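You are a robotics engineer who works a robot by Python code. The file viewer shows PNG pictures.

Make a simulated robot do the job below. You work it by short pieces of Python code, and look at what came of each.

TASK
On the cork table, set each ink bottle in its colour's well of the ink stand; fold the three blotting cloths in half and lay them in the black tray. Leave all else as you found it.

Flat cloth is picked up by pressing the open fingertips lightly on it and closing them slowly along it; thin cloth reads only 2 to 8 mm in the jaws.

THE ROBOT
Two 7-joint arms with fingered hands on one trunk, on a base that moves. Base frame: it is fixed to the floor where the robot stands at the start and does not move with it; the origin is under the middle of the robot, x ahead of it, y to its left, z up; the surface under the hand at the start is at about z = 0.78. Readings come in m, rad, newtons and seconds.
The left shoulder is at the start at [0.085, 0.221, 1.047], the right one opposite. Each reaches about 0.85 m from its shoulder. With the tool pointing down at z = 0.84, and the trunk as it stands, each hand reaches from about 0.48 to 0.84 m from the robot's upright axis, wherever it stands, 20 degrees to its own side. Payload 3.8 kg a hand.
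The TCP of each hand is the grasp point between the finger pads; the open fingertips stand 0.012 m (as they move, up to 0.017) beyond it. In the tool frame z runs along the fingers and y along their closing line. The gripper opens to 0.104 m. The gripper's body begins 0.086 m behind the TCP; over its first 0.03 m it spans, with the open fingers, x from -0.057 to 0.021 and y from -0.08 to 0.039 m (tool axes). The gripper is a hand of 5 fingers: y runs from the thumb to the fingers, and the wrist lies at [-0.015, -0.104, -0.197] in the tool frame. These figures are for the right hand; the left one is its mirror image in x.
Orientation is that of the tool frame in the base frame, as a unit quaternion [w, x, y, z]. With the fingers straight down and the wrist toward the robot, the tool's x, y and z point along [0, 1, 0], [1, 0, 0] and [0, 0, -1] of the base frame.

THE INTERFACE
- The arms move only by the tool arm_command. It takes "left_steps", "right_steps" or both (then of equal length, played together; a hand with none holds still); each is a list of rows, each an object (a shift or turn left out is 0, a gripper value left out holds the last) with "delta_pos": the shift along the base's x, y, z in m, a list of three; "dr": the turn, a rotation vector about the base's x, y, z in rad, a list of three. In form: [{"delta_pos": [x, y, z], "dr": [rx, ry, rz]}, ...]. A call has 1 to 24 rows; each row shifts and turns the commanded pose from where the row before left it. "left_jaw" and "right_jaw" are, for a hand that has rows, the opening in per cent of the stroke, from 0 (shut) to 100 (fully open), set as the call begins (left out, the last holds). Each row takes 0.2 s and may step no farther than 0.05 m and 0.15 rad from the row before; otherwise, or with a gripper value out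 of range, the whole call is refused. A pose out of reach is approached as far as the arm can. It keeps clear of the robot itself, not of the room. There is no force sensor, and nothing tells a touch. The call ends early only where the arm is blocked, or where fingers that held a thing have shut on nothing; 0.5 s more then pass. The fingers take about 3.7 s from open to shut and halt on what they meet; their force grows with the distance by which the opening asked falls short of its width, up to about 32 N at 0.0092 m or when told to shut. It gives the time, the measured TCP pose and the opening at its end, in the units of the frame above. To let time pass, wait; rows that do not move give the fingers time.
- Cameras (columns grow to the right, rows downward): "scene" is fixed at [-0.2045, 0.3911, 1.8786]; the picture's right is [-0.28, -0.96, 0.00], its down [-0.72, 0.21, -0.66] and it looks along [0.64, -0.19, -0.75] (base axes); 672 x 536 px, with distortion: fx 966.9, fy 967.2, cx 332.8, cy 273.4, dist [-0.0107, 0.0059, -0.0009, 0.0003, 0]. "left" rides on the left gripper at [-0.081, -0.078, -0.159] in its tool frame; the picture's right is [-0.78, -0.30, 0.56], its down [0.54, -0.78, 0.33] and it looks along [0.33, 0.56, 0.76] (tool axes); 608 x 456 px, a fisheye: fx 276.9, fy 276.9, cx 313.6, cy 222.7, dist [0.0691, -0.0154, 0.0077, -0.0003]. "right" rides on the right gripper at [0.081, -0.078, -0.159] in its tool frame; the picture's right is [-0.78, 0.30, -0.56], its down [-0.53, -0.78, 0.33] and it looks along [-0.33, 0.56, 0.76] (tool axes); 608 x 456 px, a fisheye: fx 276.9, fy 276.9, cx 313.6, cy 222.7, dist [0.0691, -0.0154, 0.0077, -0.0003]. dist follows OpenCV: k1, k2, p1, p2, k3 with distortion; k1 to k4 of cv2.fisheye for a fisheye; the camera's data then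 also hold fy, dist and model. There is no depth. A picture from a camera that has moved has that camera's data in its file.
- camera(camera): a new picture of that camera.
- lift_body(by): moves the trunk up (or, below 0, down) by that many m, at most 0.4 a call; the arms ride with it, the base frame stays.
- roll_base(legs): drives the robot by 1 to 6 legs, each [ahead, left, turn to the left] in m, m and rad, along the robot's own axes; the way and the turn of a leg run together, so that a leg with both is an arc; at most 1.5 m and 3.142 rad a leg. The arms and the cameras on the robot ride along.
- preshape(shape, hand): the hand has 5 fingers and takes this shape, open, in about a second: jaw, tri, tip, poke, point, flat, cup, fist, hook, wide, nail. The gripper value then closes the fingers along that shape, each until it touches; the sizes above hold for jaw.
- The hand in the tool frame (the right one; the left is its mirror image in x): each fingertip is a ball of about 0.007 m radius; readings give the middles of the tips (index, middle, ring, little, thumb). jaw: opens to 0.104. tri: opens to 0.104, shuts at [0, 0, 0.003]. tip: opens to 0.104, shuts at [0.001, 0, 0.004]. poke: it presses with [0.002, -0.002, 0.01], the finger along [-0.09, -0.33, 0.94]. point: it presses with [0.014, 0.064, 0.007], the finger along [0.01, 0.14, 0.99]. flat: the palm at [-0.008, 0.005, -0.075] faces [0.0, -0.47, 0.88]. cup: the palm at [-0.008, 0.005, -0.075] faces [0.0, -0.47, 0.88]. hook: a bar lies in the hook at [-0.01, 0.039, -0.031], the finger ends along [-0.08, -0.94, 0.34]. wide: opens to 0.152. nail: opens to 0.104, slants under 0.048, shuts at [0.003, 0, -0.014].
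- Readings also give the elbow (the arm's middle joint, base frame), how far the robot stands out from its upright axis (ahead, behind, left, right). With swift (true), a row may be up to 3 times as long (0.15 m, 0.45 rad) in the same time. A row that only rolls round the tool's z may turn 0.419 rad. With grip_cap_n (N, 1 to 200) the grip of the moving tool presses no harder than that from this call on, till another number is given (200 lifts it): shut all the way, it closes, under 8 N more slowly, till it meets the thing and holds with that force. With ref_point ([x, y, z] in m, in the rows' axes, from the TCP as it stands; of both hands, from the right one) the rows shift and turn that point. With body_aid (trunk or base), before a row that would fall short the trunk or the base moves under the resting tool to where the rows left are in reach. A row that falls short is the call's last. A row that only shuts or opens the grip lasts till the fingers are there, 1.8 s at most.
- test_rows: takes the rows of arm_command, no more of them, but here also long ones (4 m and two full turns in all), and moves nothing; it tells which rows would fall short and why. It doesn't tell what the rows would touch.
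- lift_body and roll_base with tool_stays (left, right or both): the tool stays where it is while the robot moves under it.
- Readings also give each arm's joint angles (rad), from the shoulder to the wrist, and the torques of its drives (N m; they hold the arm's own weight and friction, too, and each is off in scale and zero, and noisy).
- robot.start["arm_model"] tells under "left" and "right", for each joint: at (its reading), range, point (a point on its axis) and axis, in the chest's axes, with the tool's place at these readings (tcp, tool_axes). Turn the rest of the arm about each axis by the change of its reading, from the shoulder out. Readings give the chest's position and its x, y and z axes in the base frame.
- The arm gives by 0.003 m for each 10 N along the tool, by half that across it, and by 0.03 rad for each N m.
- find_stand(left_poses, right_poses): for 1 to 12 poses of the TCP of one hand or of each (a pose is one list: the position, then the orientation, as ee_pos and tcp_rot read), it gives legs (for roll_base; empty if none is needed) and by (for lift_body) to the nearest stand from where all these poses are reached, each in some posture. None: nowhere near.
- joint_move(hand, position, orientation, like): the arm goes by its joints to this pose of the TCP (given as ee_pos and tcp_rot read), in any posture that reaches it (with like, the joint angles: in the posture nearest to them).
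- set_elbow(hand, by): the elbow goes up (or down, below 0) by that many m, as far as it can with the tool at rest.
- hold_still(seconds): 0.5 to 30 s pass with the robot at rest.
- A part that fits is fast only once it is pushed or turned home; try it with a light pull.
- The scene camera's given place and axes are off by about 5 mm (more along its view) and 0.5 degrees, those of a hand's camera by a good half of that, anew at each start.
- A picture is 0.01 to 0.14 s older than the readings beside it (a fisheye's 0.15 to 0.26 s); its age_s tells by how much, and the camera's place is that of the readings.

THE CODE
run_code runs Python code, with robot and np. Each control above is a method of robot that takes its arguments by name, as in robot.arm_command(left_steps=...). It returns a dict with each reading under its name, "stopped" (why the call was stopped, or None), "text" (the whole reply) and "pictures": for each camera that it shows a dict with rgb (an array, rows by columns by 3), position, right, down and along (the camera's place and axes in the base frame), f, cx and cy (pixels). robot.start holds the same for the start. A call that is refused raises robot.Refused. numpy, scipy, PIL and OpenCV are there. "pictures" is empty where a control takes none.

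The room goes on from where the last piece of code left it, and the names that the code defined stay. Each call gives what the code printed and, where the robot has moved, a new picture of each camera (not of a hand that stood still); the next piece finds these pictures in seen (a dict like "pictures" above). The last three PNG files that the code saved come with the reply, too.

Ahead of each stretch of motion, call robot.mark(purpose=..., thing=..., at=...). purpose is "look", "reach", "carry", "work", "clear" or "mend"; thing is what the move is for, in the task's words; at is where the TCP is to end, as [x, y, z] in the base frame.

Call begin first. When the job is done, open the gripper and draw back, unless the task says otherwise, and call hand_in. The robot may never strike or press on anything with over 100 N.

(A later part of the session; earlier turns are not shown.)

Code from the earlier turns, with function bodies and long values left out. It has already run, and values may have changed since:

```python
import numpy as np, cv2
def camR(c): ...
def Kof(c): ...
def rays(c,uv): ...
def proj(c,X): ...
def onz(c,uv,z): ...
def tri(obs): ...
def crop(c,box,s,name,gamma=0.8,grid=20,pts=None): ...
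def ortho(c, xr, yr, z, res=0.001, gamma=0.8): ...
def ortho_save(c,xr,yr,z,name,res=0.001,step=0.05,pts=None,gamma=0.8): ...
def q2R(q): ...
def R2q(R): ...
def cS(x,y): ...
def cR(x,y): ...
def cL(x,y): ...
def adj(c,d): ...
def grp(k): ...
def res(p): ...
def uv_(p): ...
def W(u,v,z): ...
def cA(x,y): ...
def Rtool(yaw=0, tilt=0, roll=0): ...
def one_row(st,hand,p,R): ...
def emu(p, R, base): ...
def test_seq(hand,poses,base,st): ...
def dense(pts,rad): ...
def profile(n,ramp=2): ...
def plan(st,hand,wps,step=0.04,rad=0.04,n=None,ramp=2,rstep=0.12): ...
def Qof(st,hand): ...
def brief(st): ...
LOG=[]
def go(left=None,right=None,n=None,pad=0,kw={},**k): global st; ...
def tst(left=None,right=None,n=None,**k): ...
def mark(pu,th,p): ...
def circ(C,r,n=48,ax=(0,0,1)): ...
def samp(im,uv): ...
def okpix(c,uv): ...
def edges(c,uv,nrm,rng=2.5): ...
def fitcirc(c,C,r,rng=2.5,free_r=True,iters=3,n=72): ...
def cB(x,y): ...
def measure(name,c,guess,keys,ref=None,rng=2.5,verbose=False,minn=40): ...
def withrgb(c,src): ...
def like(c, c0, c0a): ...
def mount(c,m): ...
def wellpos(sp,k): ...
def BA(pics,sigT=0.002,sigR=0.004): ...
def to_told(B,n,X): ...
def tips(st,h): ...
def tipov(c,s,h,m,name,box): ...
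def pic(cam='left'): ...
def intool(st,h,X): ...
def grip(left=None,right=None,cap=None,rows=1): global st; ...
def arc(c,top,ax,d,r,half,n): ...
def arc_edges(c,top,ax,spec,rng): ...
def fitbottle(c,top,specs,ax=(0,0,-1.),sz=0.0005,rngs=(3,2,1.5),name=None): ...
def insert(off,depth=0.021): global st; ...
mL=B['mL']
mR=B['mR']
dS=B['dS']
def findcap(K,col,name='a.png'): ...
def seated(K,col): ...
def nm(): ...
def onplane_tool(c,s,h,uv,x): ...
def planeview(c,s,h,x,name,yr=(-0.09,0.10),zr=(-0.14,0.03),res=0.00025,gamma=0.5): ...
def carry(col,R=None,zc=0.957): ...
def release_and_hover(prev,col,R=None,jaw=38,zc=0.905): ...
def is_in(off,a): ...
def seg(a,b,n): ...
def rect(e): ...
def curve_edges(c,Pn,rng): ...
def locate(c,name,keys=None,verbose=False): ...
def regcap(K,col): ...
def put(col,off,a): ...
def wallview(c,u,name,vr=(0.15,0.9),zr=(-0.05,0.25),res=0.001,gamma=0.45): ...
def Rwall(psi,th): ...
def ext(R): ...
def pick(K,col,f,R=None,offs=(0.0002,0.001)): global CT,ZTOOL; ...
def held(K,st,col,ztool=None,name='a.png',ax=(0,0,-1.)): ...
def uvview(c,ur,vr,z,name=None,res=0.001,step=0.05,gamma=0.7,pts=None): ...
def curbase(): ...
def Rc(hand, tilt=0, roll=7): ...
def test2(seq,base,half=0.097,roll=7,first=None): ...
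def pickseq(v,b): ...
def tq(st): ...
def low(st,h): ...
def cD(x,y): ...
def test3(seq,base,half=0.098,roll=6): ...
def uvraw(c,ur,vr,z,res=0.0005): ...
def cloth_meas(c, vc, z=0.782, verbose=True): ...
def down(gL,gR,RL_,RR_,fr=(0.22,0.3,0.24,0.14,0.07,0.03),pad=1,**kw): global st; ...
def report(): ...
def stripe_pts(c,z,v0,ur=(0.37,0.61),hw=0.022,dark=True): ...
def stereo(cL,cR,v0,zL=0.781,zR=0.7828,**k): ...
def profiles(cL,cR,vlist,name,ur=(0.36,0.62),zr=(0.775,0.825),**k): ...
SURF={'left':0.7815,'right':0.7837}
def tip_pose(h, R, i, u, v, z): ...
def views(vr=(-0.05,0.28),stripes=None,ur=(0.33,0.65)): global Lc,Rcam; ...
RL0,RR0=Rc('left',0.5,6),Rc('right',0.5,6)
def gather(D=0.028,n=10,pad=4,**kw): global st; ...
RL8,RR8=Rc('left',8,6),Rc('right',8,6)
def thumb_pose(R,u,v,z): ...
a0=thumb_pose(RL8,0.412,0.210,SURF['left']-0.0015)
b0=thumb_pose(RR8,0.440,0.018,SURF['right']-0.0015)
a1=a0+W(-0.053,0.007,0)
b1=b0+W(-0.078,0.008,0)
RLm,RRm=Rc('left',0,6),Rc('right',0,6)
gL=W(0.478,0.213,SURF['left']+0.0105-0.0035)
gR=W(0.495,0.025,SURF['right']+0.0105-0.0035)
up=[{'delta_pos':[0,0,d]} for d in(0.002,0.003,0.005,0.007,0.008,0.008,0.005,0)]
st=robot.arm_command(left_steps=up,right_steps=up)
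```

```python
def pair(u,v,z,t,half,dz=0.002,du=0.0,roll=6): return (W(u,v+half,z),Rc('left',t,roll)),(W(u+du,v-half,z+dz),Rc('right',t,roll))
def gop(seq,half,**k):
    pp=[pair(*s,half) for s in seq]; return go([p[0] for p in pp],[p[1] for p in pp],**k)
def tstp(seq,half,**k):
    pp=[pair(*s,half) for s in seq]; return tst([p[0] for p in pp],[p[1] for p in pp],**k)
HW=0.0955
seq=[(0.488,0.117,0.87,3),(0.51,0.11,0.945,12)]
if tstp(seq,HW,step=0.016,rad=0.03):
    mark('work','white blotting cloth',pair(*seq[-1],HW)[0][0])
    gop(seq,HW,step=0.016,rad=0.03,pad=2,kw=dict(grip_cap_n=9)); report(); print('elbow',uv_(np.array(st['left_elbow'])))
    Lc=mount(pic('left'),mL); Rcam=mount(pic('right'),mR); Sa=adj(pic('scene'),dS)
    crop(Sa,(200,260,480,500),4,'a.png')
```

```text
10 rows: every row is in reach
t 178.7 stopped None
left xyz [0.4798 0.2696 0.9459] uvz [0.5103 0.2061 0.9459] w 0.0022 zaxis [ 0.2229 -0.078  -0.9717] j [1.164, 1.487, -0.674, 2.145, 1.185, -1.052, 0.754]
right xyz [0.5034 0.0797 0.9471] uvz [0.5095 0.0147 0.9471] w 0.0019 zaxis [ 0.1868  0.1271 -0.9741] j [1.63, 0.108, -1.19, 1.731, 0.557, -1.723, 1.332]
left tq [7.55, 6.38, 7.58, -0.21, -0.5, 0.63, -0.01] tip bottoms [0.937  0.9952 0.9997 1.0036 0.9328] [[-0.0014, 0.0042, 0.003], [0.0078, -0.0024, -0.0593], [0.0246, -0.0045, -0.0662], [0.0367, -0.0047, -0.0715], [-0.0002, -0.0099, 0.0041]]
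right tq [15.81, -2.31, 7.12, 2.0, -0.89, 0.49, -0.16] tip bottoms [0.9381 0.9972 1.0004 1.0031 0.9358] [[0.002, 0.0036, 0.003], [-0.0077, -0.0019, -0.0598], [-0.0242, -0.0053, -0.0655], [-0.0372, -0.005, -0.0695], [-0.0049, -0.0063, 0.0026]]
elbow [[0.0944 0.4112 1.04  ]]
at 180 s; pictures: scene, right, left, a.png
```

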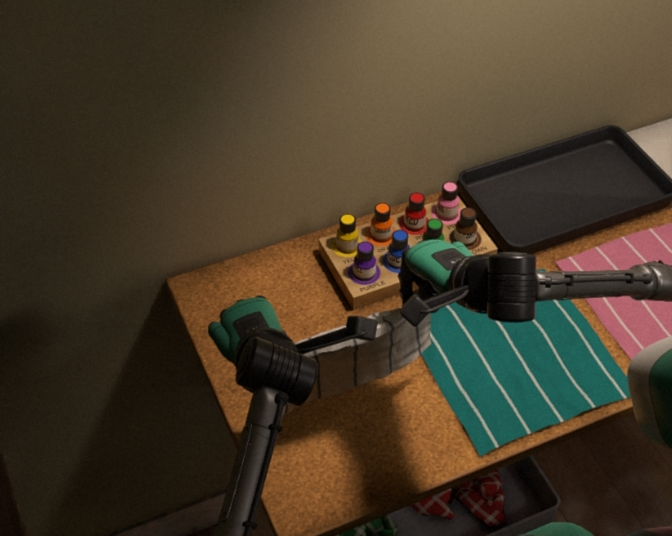

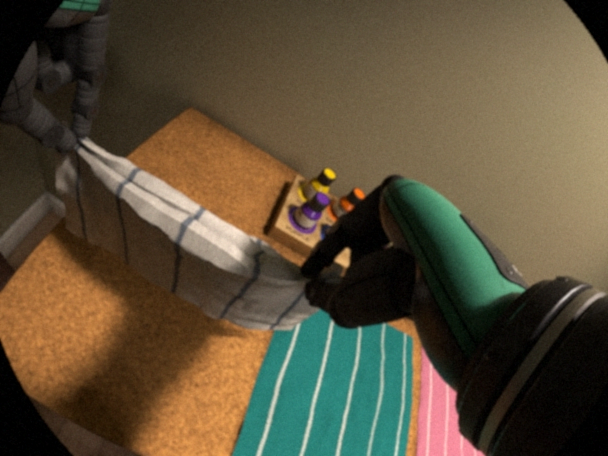

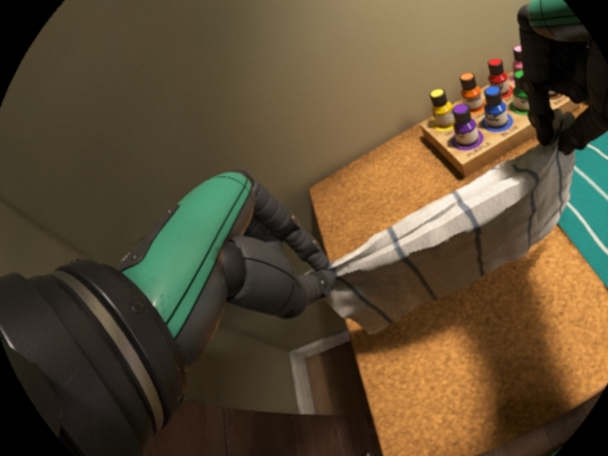

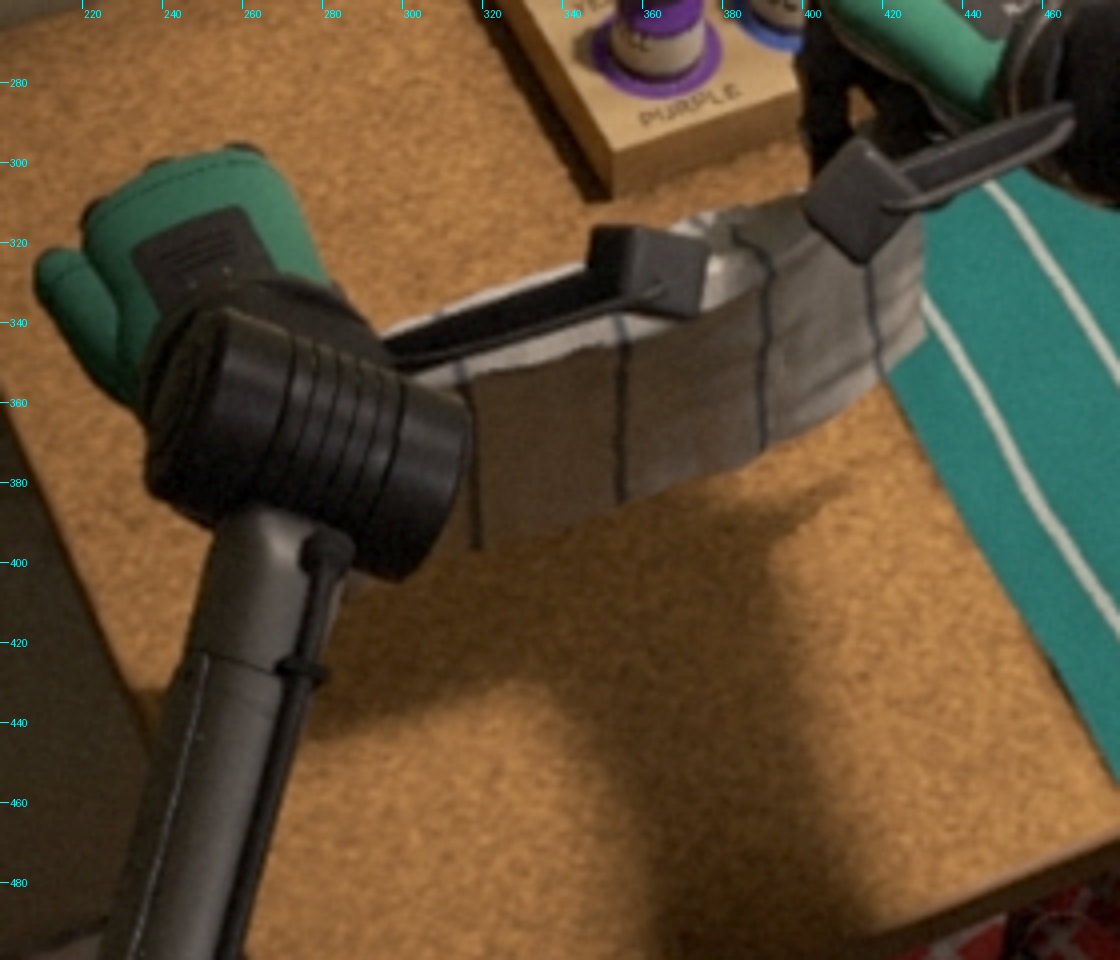

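```python
cs=lambda x,y:(200+x/4-.5,260+y/4-.5)
for n,ob in {'b1':[(Lc,(393,322)),(Rcam,(86,239))],'b2':[(Sa,cs(477,548)),(Lc,(436,299)),(Rcam,(128,264))],'b3':[(Sa,cs(622,502)),(Lc,(482,275)),(Rcam,(172,293))],'b4':[(Sa,cs(763,451)),(Lc,(529,249)),(Rcam,(219,319))],'b5':[(Sa,cs(884,377)),(Rcam,(272,330))]}.items():
    X,e=tri(ob); print(n,uv_(X),np.array(e))
crop(Lc,(300,90,608,350),4,'a.png',gamma=0.7); crop(Rcam,(30,110,350,350),4,'b.png',gamma=0.6)
print(test3([(0.51,-0.07,0.945,12),(0.70,-0.391,0.95,25),(0.785,-0.391,0.945,28),(0.785,-0.391,0.89,28),(0.70,-0.391,0.81,28)],(-0.04,-0.28),half=HW))
```

```text
b1 [[0.4934 0.1899 0.8393]] [0.0012 0.0012]
b2 [[0.4988 0.1451 0.8299]] [0.0007 0.0017 0.0011]
b3 [[0.4961 0.0951 0.8312]] [0.0003 0.0007 0.0006]
b4 [[0.4916 0.0456 0.8383]] [0.001  0.0014 0.0013]
b5 [[ 0.5137 -0.0122  0.8198]] [0.001 0.001]
every row is in reach
at 180 s; pictures: scene, a.png, b.png
```

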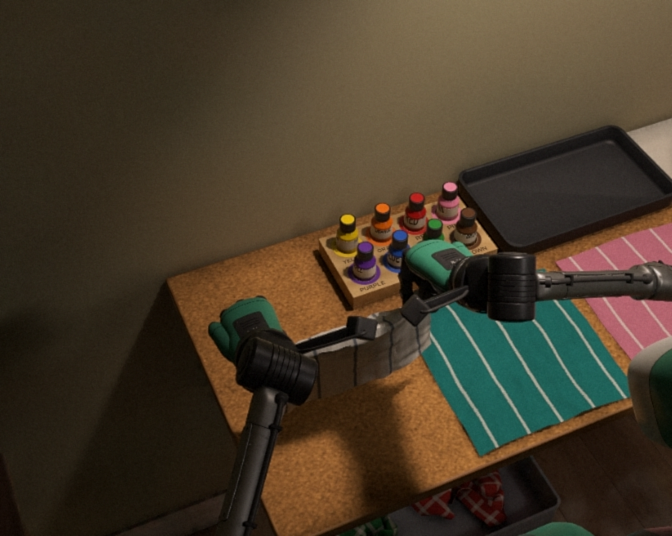

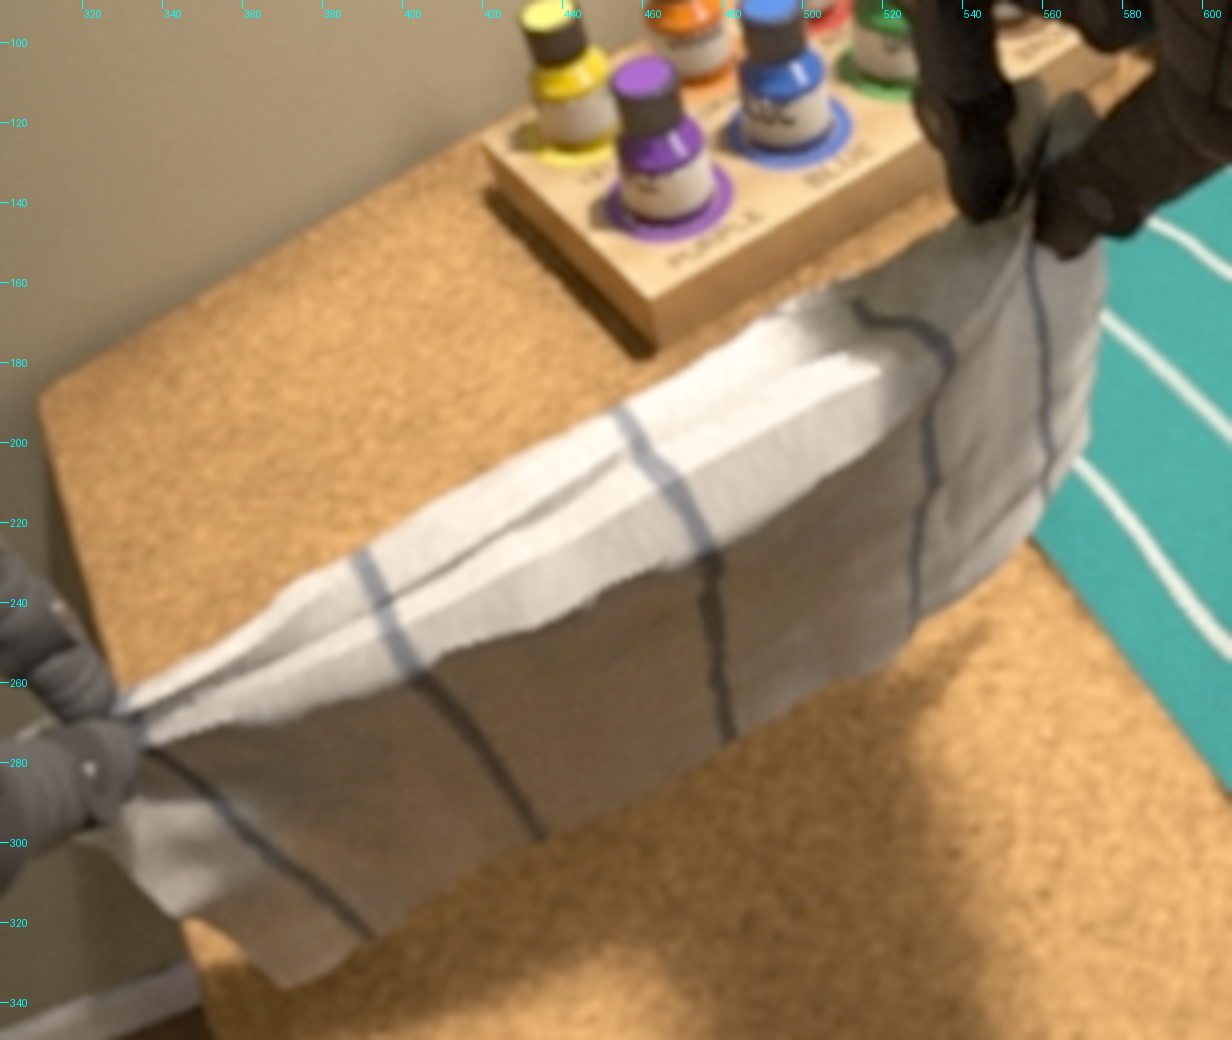

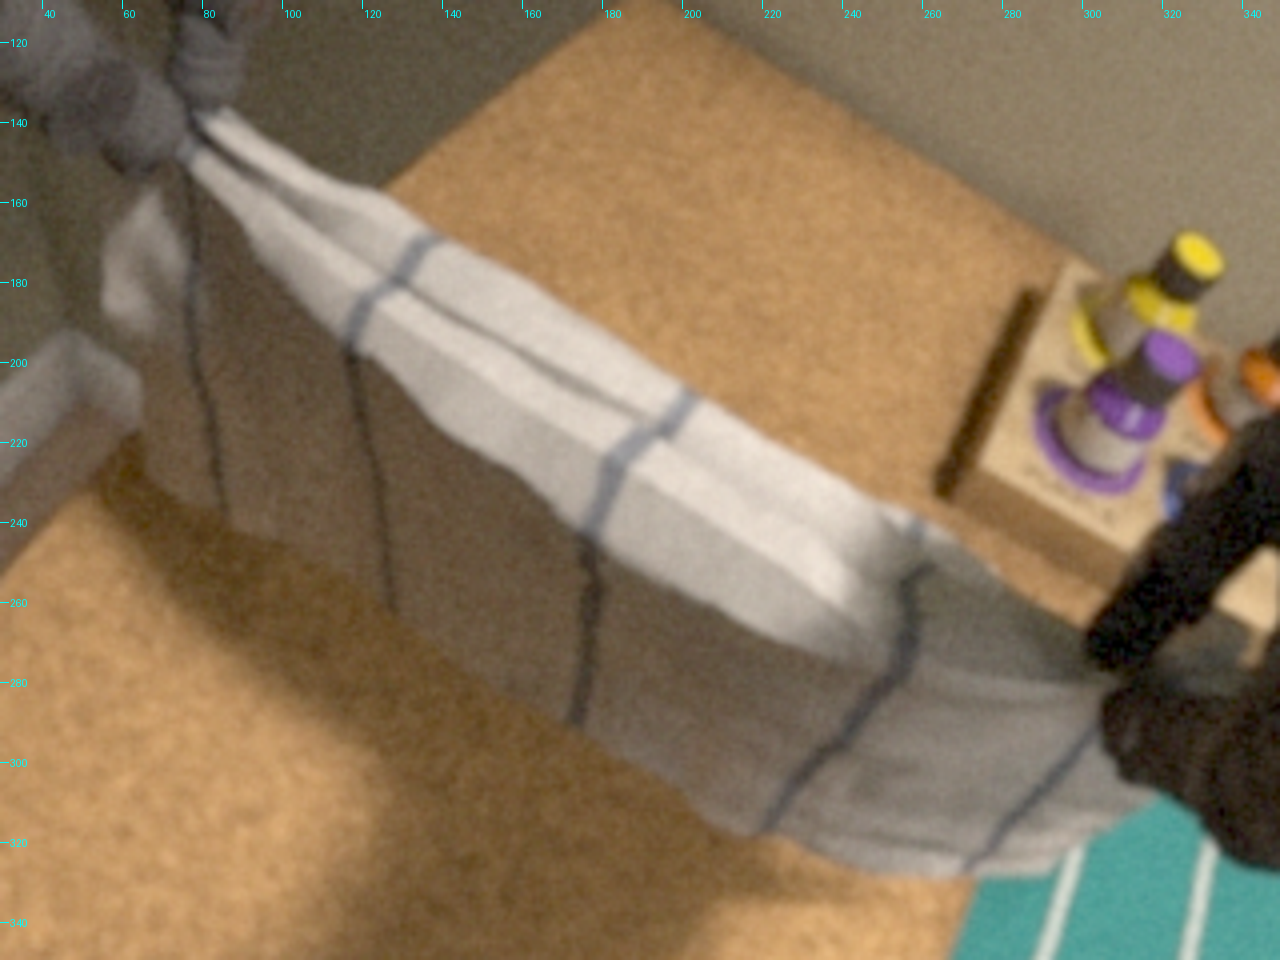

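```python
VT=-0.391
mark('carry','white blotting cloth',W(0.68,VT+HW,0.825))
st=robot.roll_base(legs=[[0,-0.18,0]]); brief(st)
seq=[(0.56,-0.385,0.95,18),(0.74,VT,0.95,28),(0.778,VT,0.925,30)]
if st['stopped'] is None and st['left_grip_width']>0.0005 and st['right_grip_width']>0.0005 and tstp(seq,HW,step=0.032,rad=[0.08,0.03]):
    gop(seq,HW,step=0.032,rad=[0.08,0.03],ramp=3,pad=2); report()
    Lc=mount(pic('left'),mL); Rcam=mount(pic('right'),mR); Sa=adj(pic('scene'),dS)
    crop(Sa,(430,60,672,290),5,'a.png')
```

```text
t 182.2 stopped None
left xyz [0.5026 0.0889 0.9453] uvz [0.5098 0.024  0.9453] w 0.0022 zaxis [ 0.2213 -0.0799 -0.9719] j [1.164, 1.489, -0.674, 2.147, 1.185, -1.052, 0.754]
right xyz [ 0.5261 -0.1011  0.9466] uvz [ 0.5089 -0.1675  0.9466] w 0.0019 zaxis [ 0.1913  0.1259 -0.9734] j [1.63, 0.11, -1.192, 1.735, 0.553, -1.721, 1.332]
19 rows: every row is in reach
t 187.5 stopped None
left xyz [ 0.8091 -0.1936  0.9251] uvz [ 0.7777 -0.2954  0.9251] w 0.0019 zaxis [ 0.5087 -0.0373 -0.8602] j [1.599, 0.096, -1.115, 0.929, 0.288, -0.867, 1.002]
right xyz [ 0.8332 -0.3835  0.9267] uvz [ 0.7774 -0.4868  0.9267] w 0.0019 zaxis [ 0.4789  0.1701 -0.8612] j [1.499, 0.574, -0.991, 1.175, 0.632, -0.726, 0.649]
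left tq [17.88, -0.97, 5.4, 3.89, -0.67, 0.47, -0.03] tip bottoms [0.9178 0.9672 0.9706 0.9739 0.9096] [[-0.0014, 0.0042, 0.003], [0.0078, -0.0024, -0.0593], [0.0246, -0.0045, -0.0662], [0.0367, -0.0047, -0.0715], [-0.0002, -0.0099, 0.0041]]
right tq [19.02, 0.36, 6.23, 3.66, -0.51, 1.06, -0.27] tip bottoms [0.9191 0.9696 0.9713 0.9737 0.9139] [[0.002, 0.0036, 0.003], [-0.0077, -0.0019, -0.0598], [-0.0242, -0.0053, -0.0655], [-0.0372, -0.005, -0.0695], [-0.0049, -0.0063, 0.0026]]
at 188 s; pictures: scene, right, left, a.png
```

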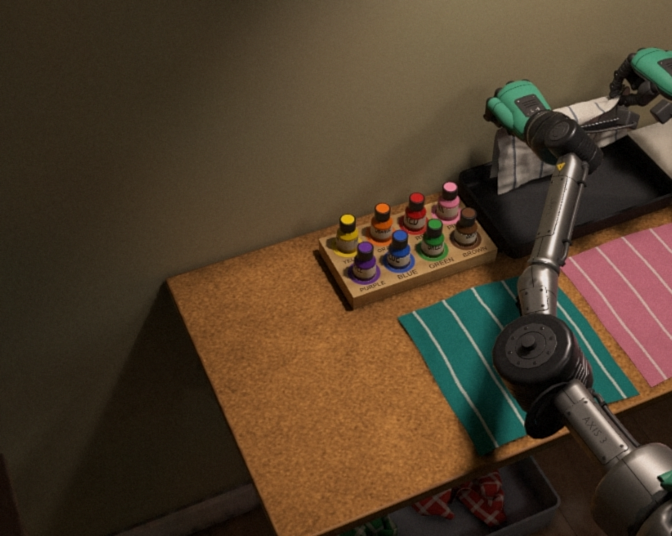

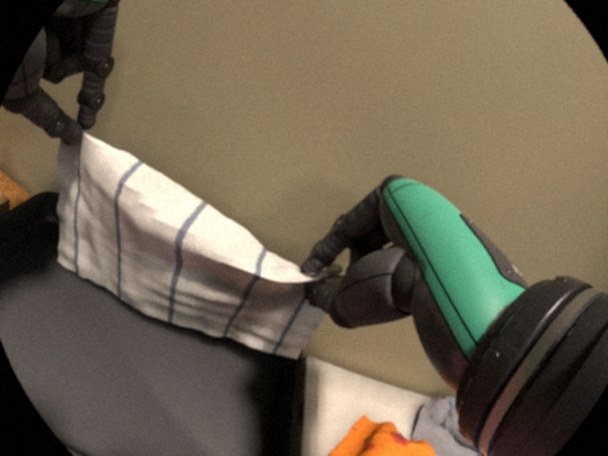

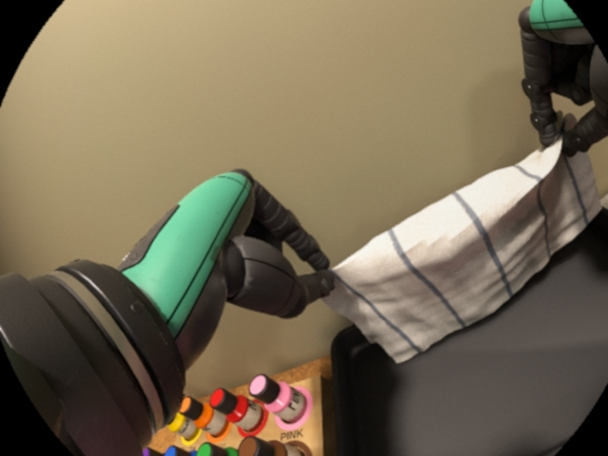

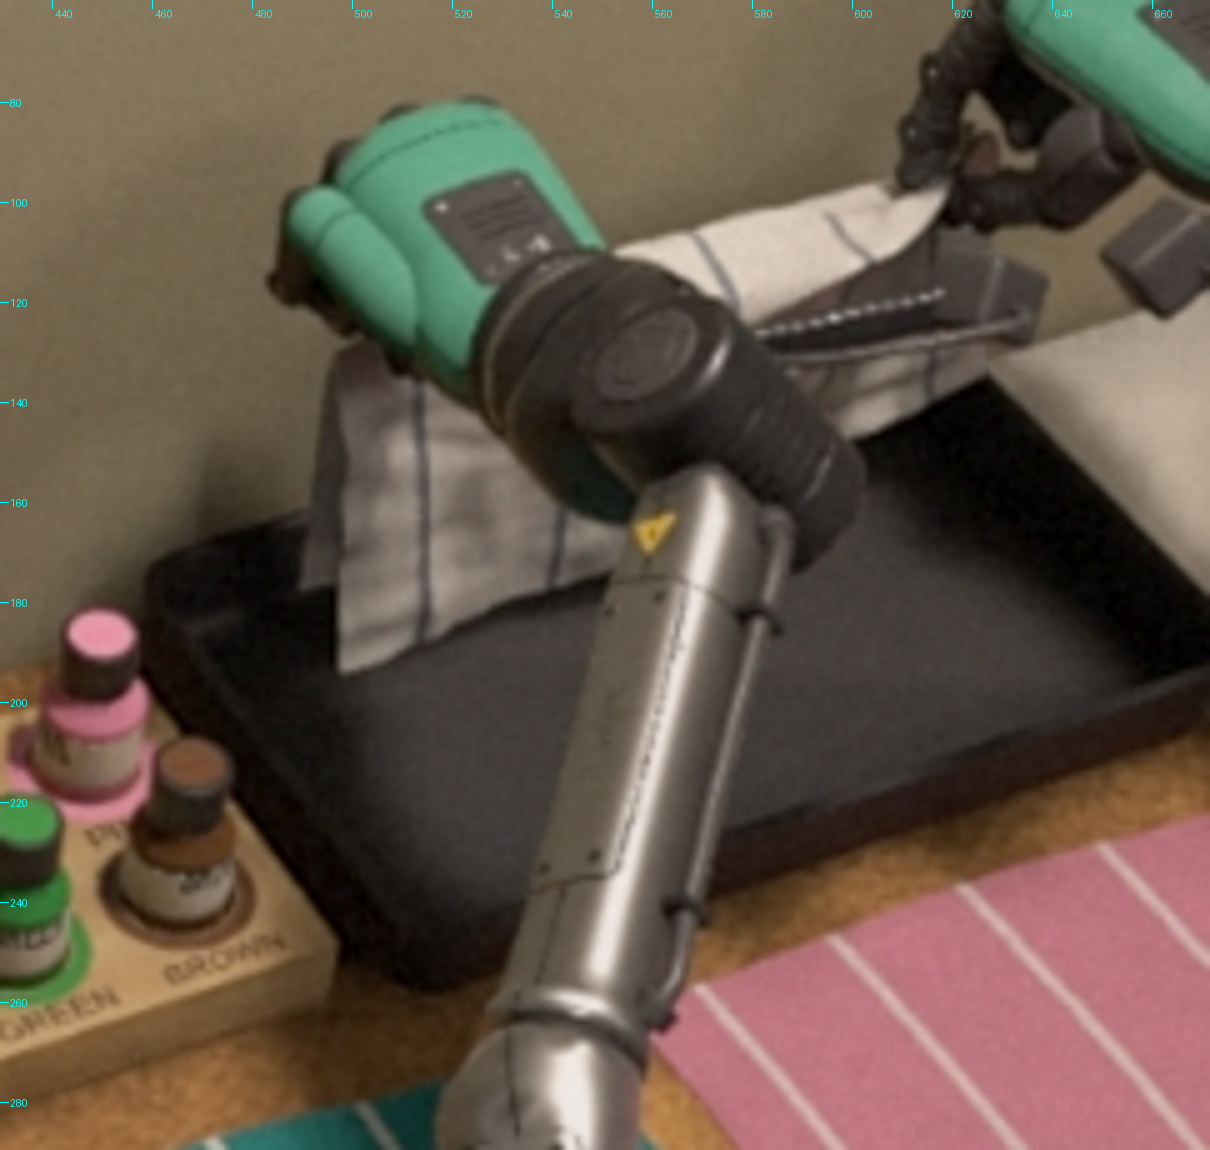

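```python
cs=lambda x,y:(430+x/5-.5,60+y/5-.5)
for n,ob in {'near left corner':[(Sa,cs(340,673)),(Lc,(398,363)),(Rcam,(57,263))],'b1':[(Sa,cs(422,642)),(Lc,(421,352)),(Rcam,(77,274))],'b2':[(Sa,cs(553,588)),(Lc,(465,326)),(Rcam,(120,297))],'b3':[(Lc,(511,296)),(Rcam,(169,322))],'b4':[(Lc,(550,256)),(Rcam,(223,336))],'b5':[(Sa,cs(928,400)),(Lc,(587,224)),(Rcam,(273,353))],'near right corner':[(Sa,cs(985,373)),(Rcam,(299,359)),(Lc,(602,207))]}.items():
    X,e=tri(ob); print(n,uv_(X),np.array(e))
d=rays(Sa,cs(302,590))[0]
for z in(0.80,0.81,0.82,0.83): print('far left corner if z',z,uv_(onz(Sa,cs(302,590),z)))
crop(Lc,(300,90,608,400),4,'a.png',gamma=0.6); crop(Rcam,(20,110,350,390),4,'b.png',gamma=0.6)
```

```text
near left corner [[ 0.7766 -0.2921  0.7811]] [0.001  0.0052 0.0046]
b1 [[ 0.7731 -0.3192  0.789 ]] [0.0012 0.0052 0.0057]
b2 [[ 0.7729 -0.3673  0.7959]] [0.0017 0.0046 0.0057]
b3 [[ 0.7656 -0.4161  0.8138]] [0.004 0.004]
b4 [[ 0.7704 -0.4622  0.8254]] [0.0036 0.0036]
b5 [[ 0.7787 -0.5132  0.8205]] [0.0013 0.0038 0.004 ]
near right corner [[ 0.7872 -0.5438  0.8157]] [0.0018 0.0042 0.0037]
far left corner if z 0.8 [[ 0.7996 -0.2874  0.8   ]]
far left corner if z 0.81 [[ 0.7906 -0.2808  0.81  ]]
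far left corner if z 0.82 [[ 0.7817 -0.2742  0.82  ]]
far left corner if z 0.83 [[ 0.7727 -0.2677  0.83  ]]
at 188 s; pictures: a.png, b.png
```

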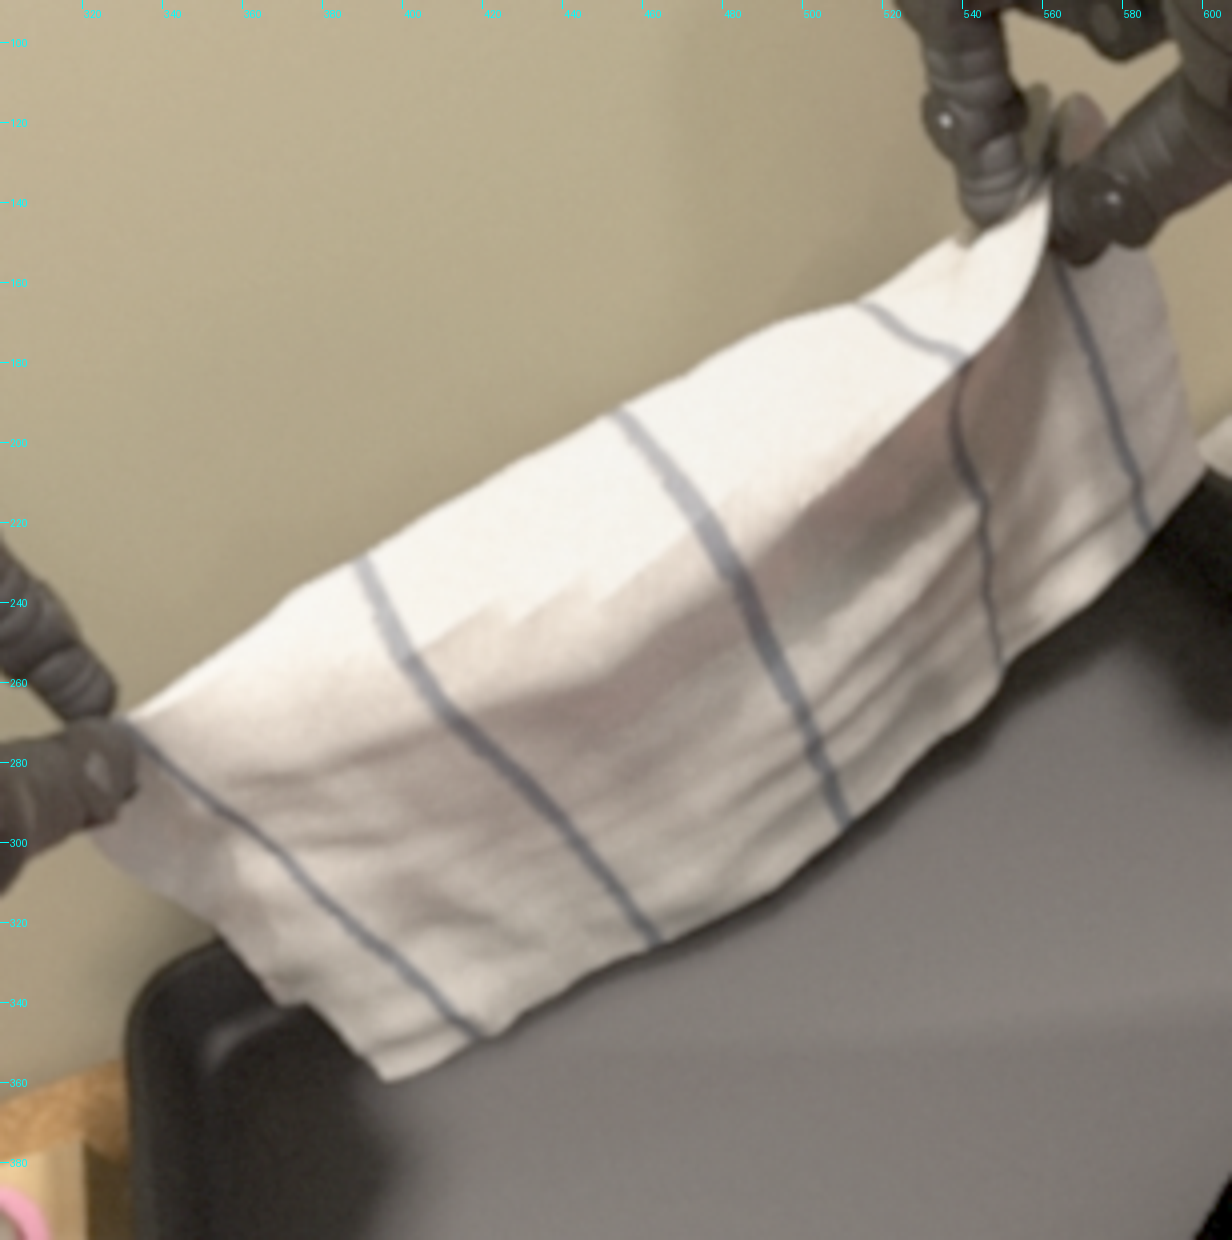

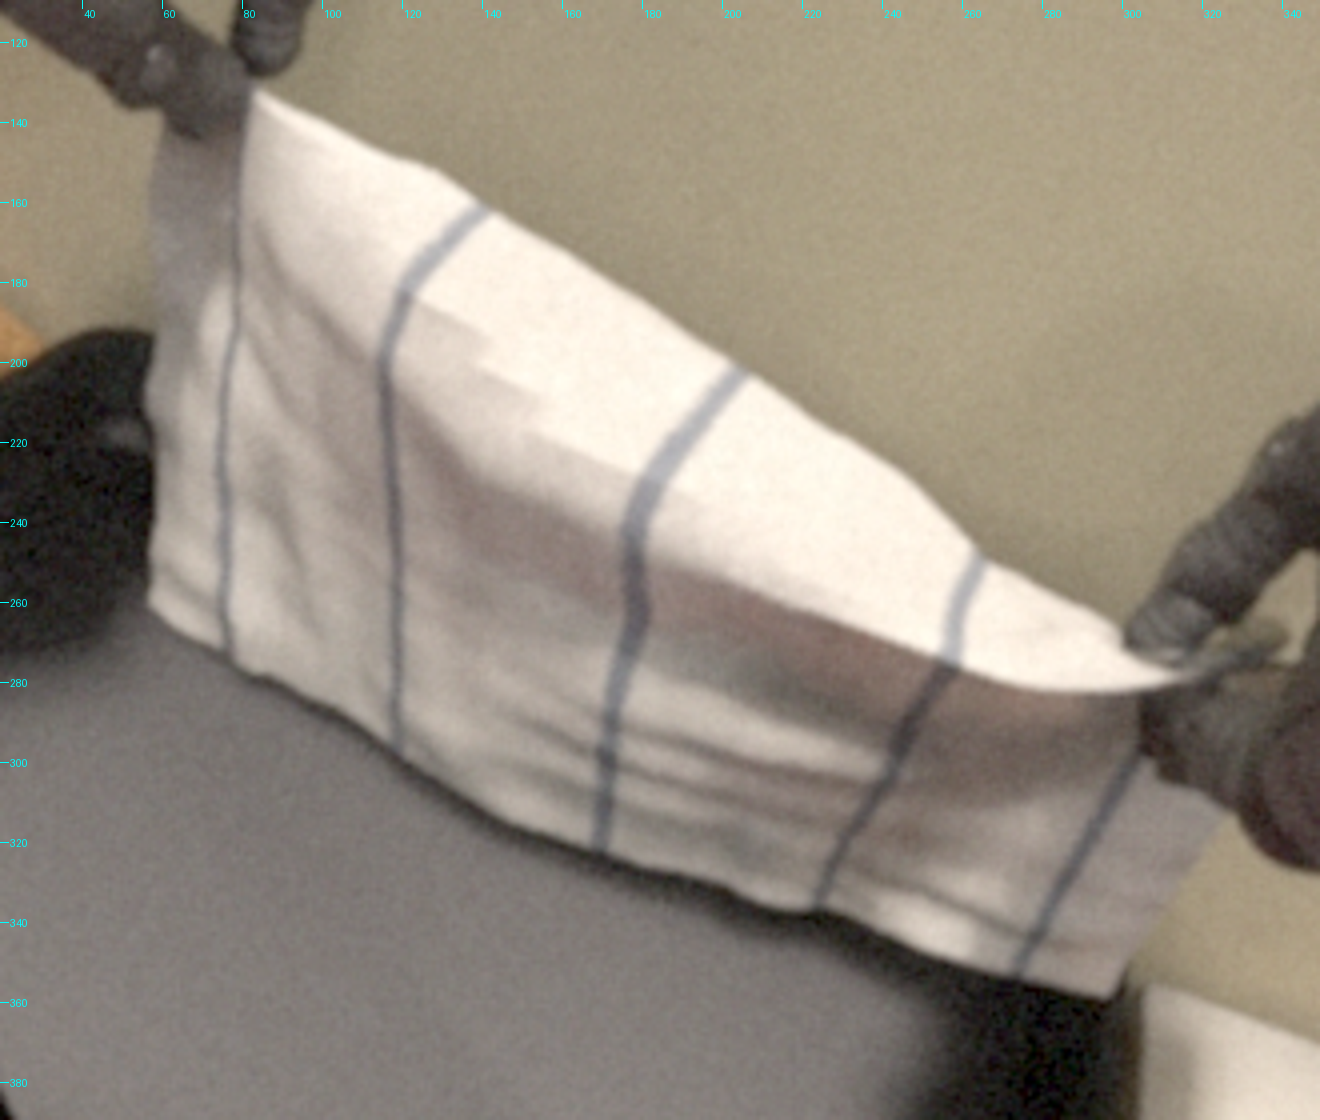

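```python
import inspect
print(brief(st))
from PIL import Image
cs=pic('scene'); cl=pic('left'); cr=pic('right')
Image.fromarray(cs['rgb']).resize((1344,1072)).save('a.png')
Image.fromarray(np.hstack([cl['rgb'],cr['rgb']])).save('b.png')
```

```text
t 187.5 stopped None
left xyz [ 0.8091 -0.1936  0.9251] uvz [ 0.7777 -0.2954  0.9251] w 0.0019 zaxis [ 0.5087 -0.0373 -0.8602] j [1.599, 0.096, -1.115, 0.929, 0.288, -0.867, 1.002]
right xyz [ 0.8332 -0.3835  0.9267] uvz [ 0.7774 -0.4868  0.9267] w 0.0019 zaxis [ 0.4789  0.1701 -0.8612] j [1.499, 0.574, -0.991, 1.175, 0.632, -0.726, 0.649]
None
at 188 s; pictures: a.png, b.png
```

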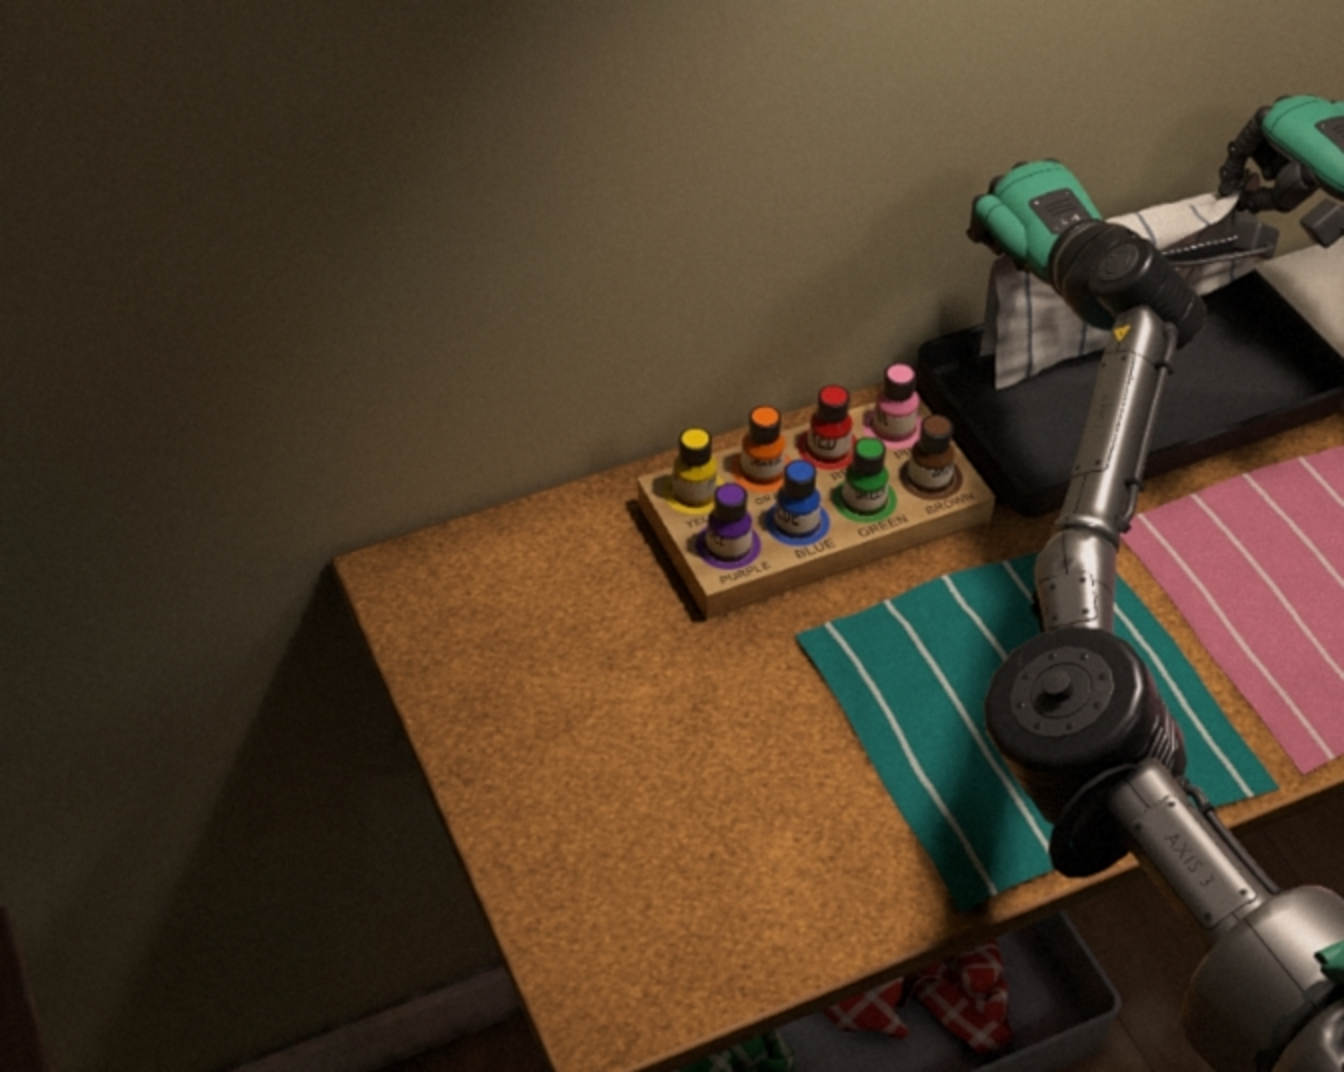

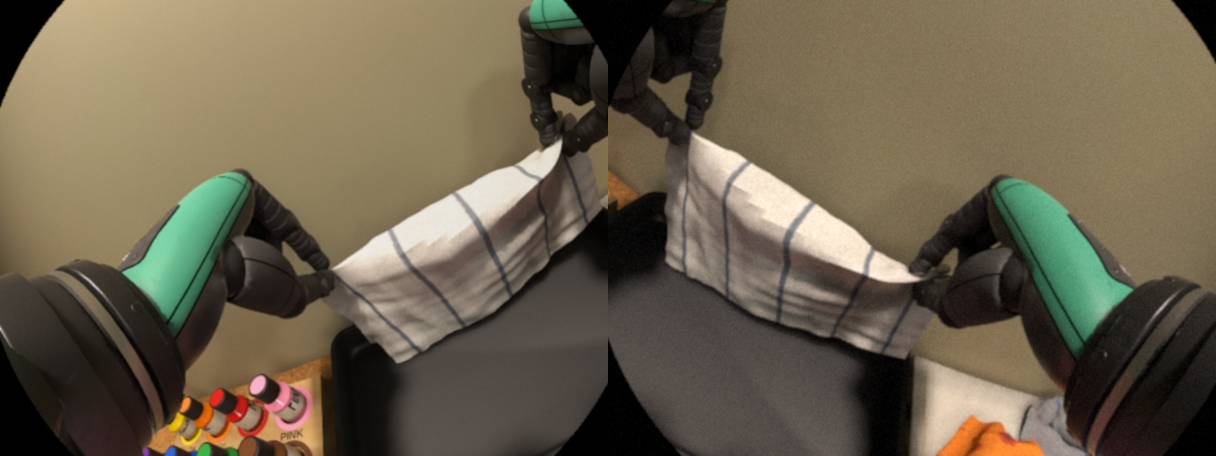

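```python
crop(cs,(450,80,672,250),6,'a.png',gamma=0.6,grid=20)
crop(cl,(300,100,608,400),4,'b.png',gamma=0.6,grid=20)
crop(cr,(30,100,360,400),4,'c.png',gamma=0.6,grid=20)
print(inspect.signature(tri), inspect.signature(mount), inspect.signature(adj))
print(HW)
print(cl.keys())
```

```text
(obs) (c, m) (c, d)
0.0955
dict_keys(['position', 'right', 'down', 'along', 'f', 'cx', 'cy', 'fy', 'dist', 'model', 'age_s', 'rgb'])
at 188 s; pictures: a.png, b.png, c.png
```

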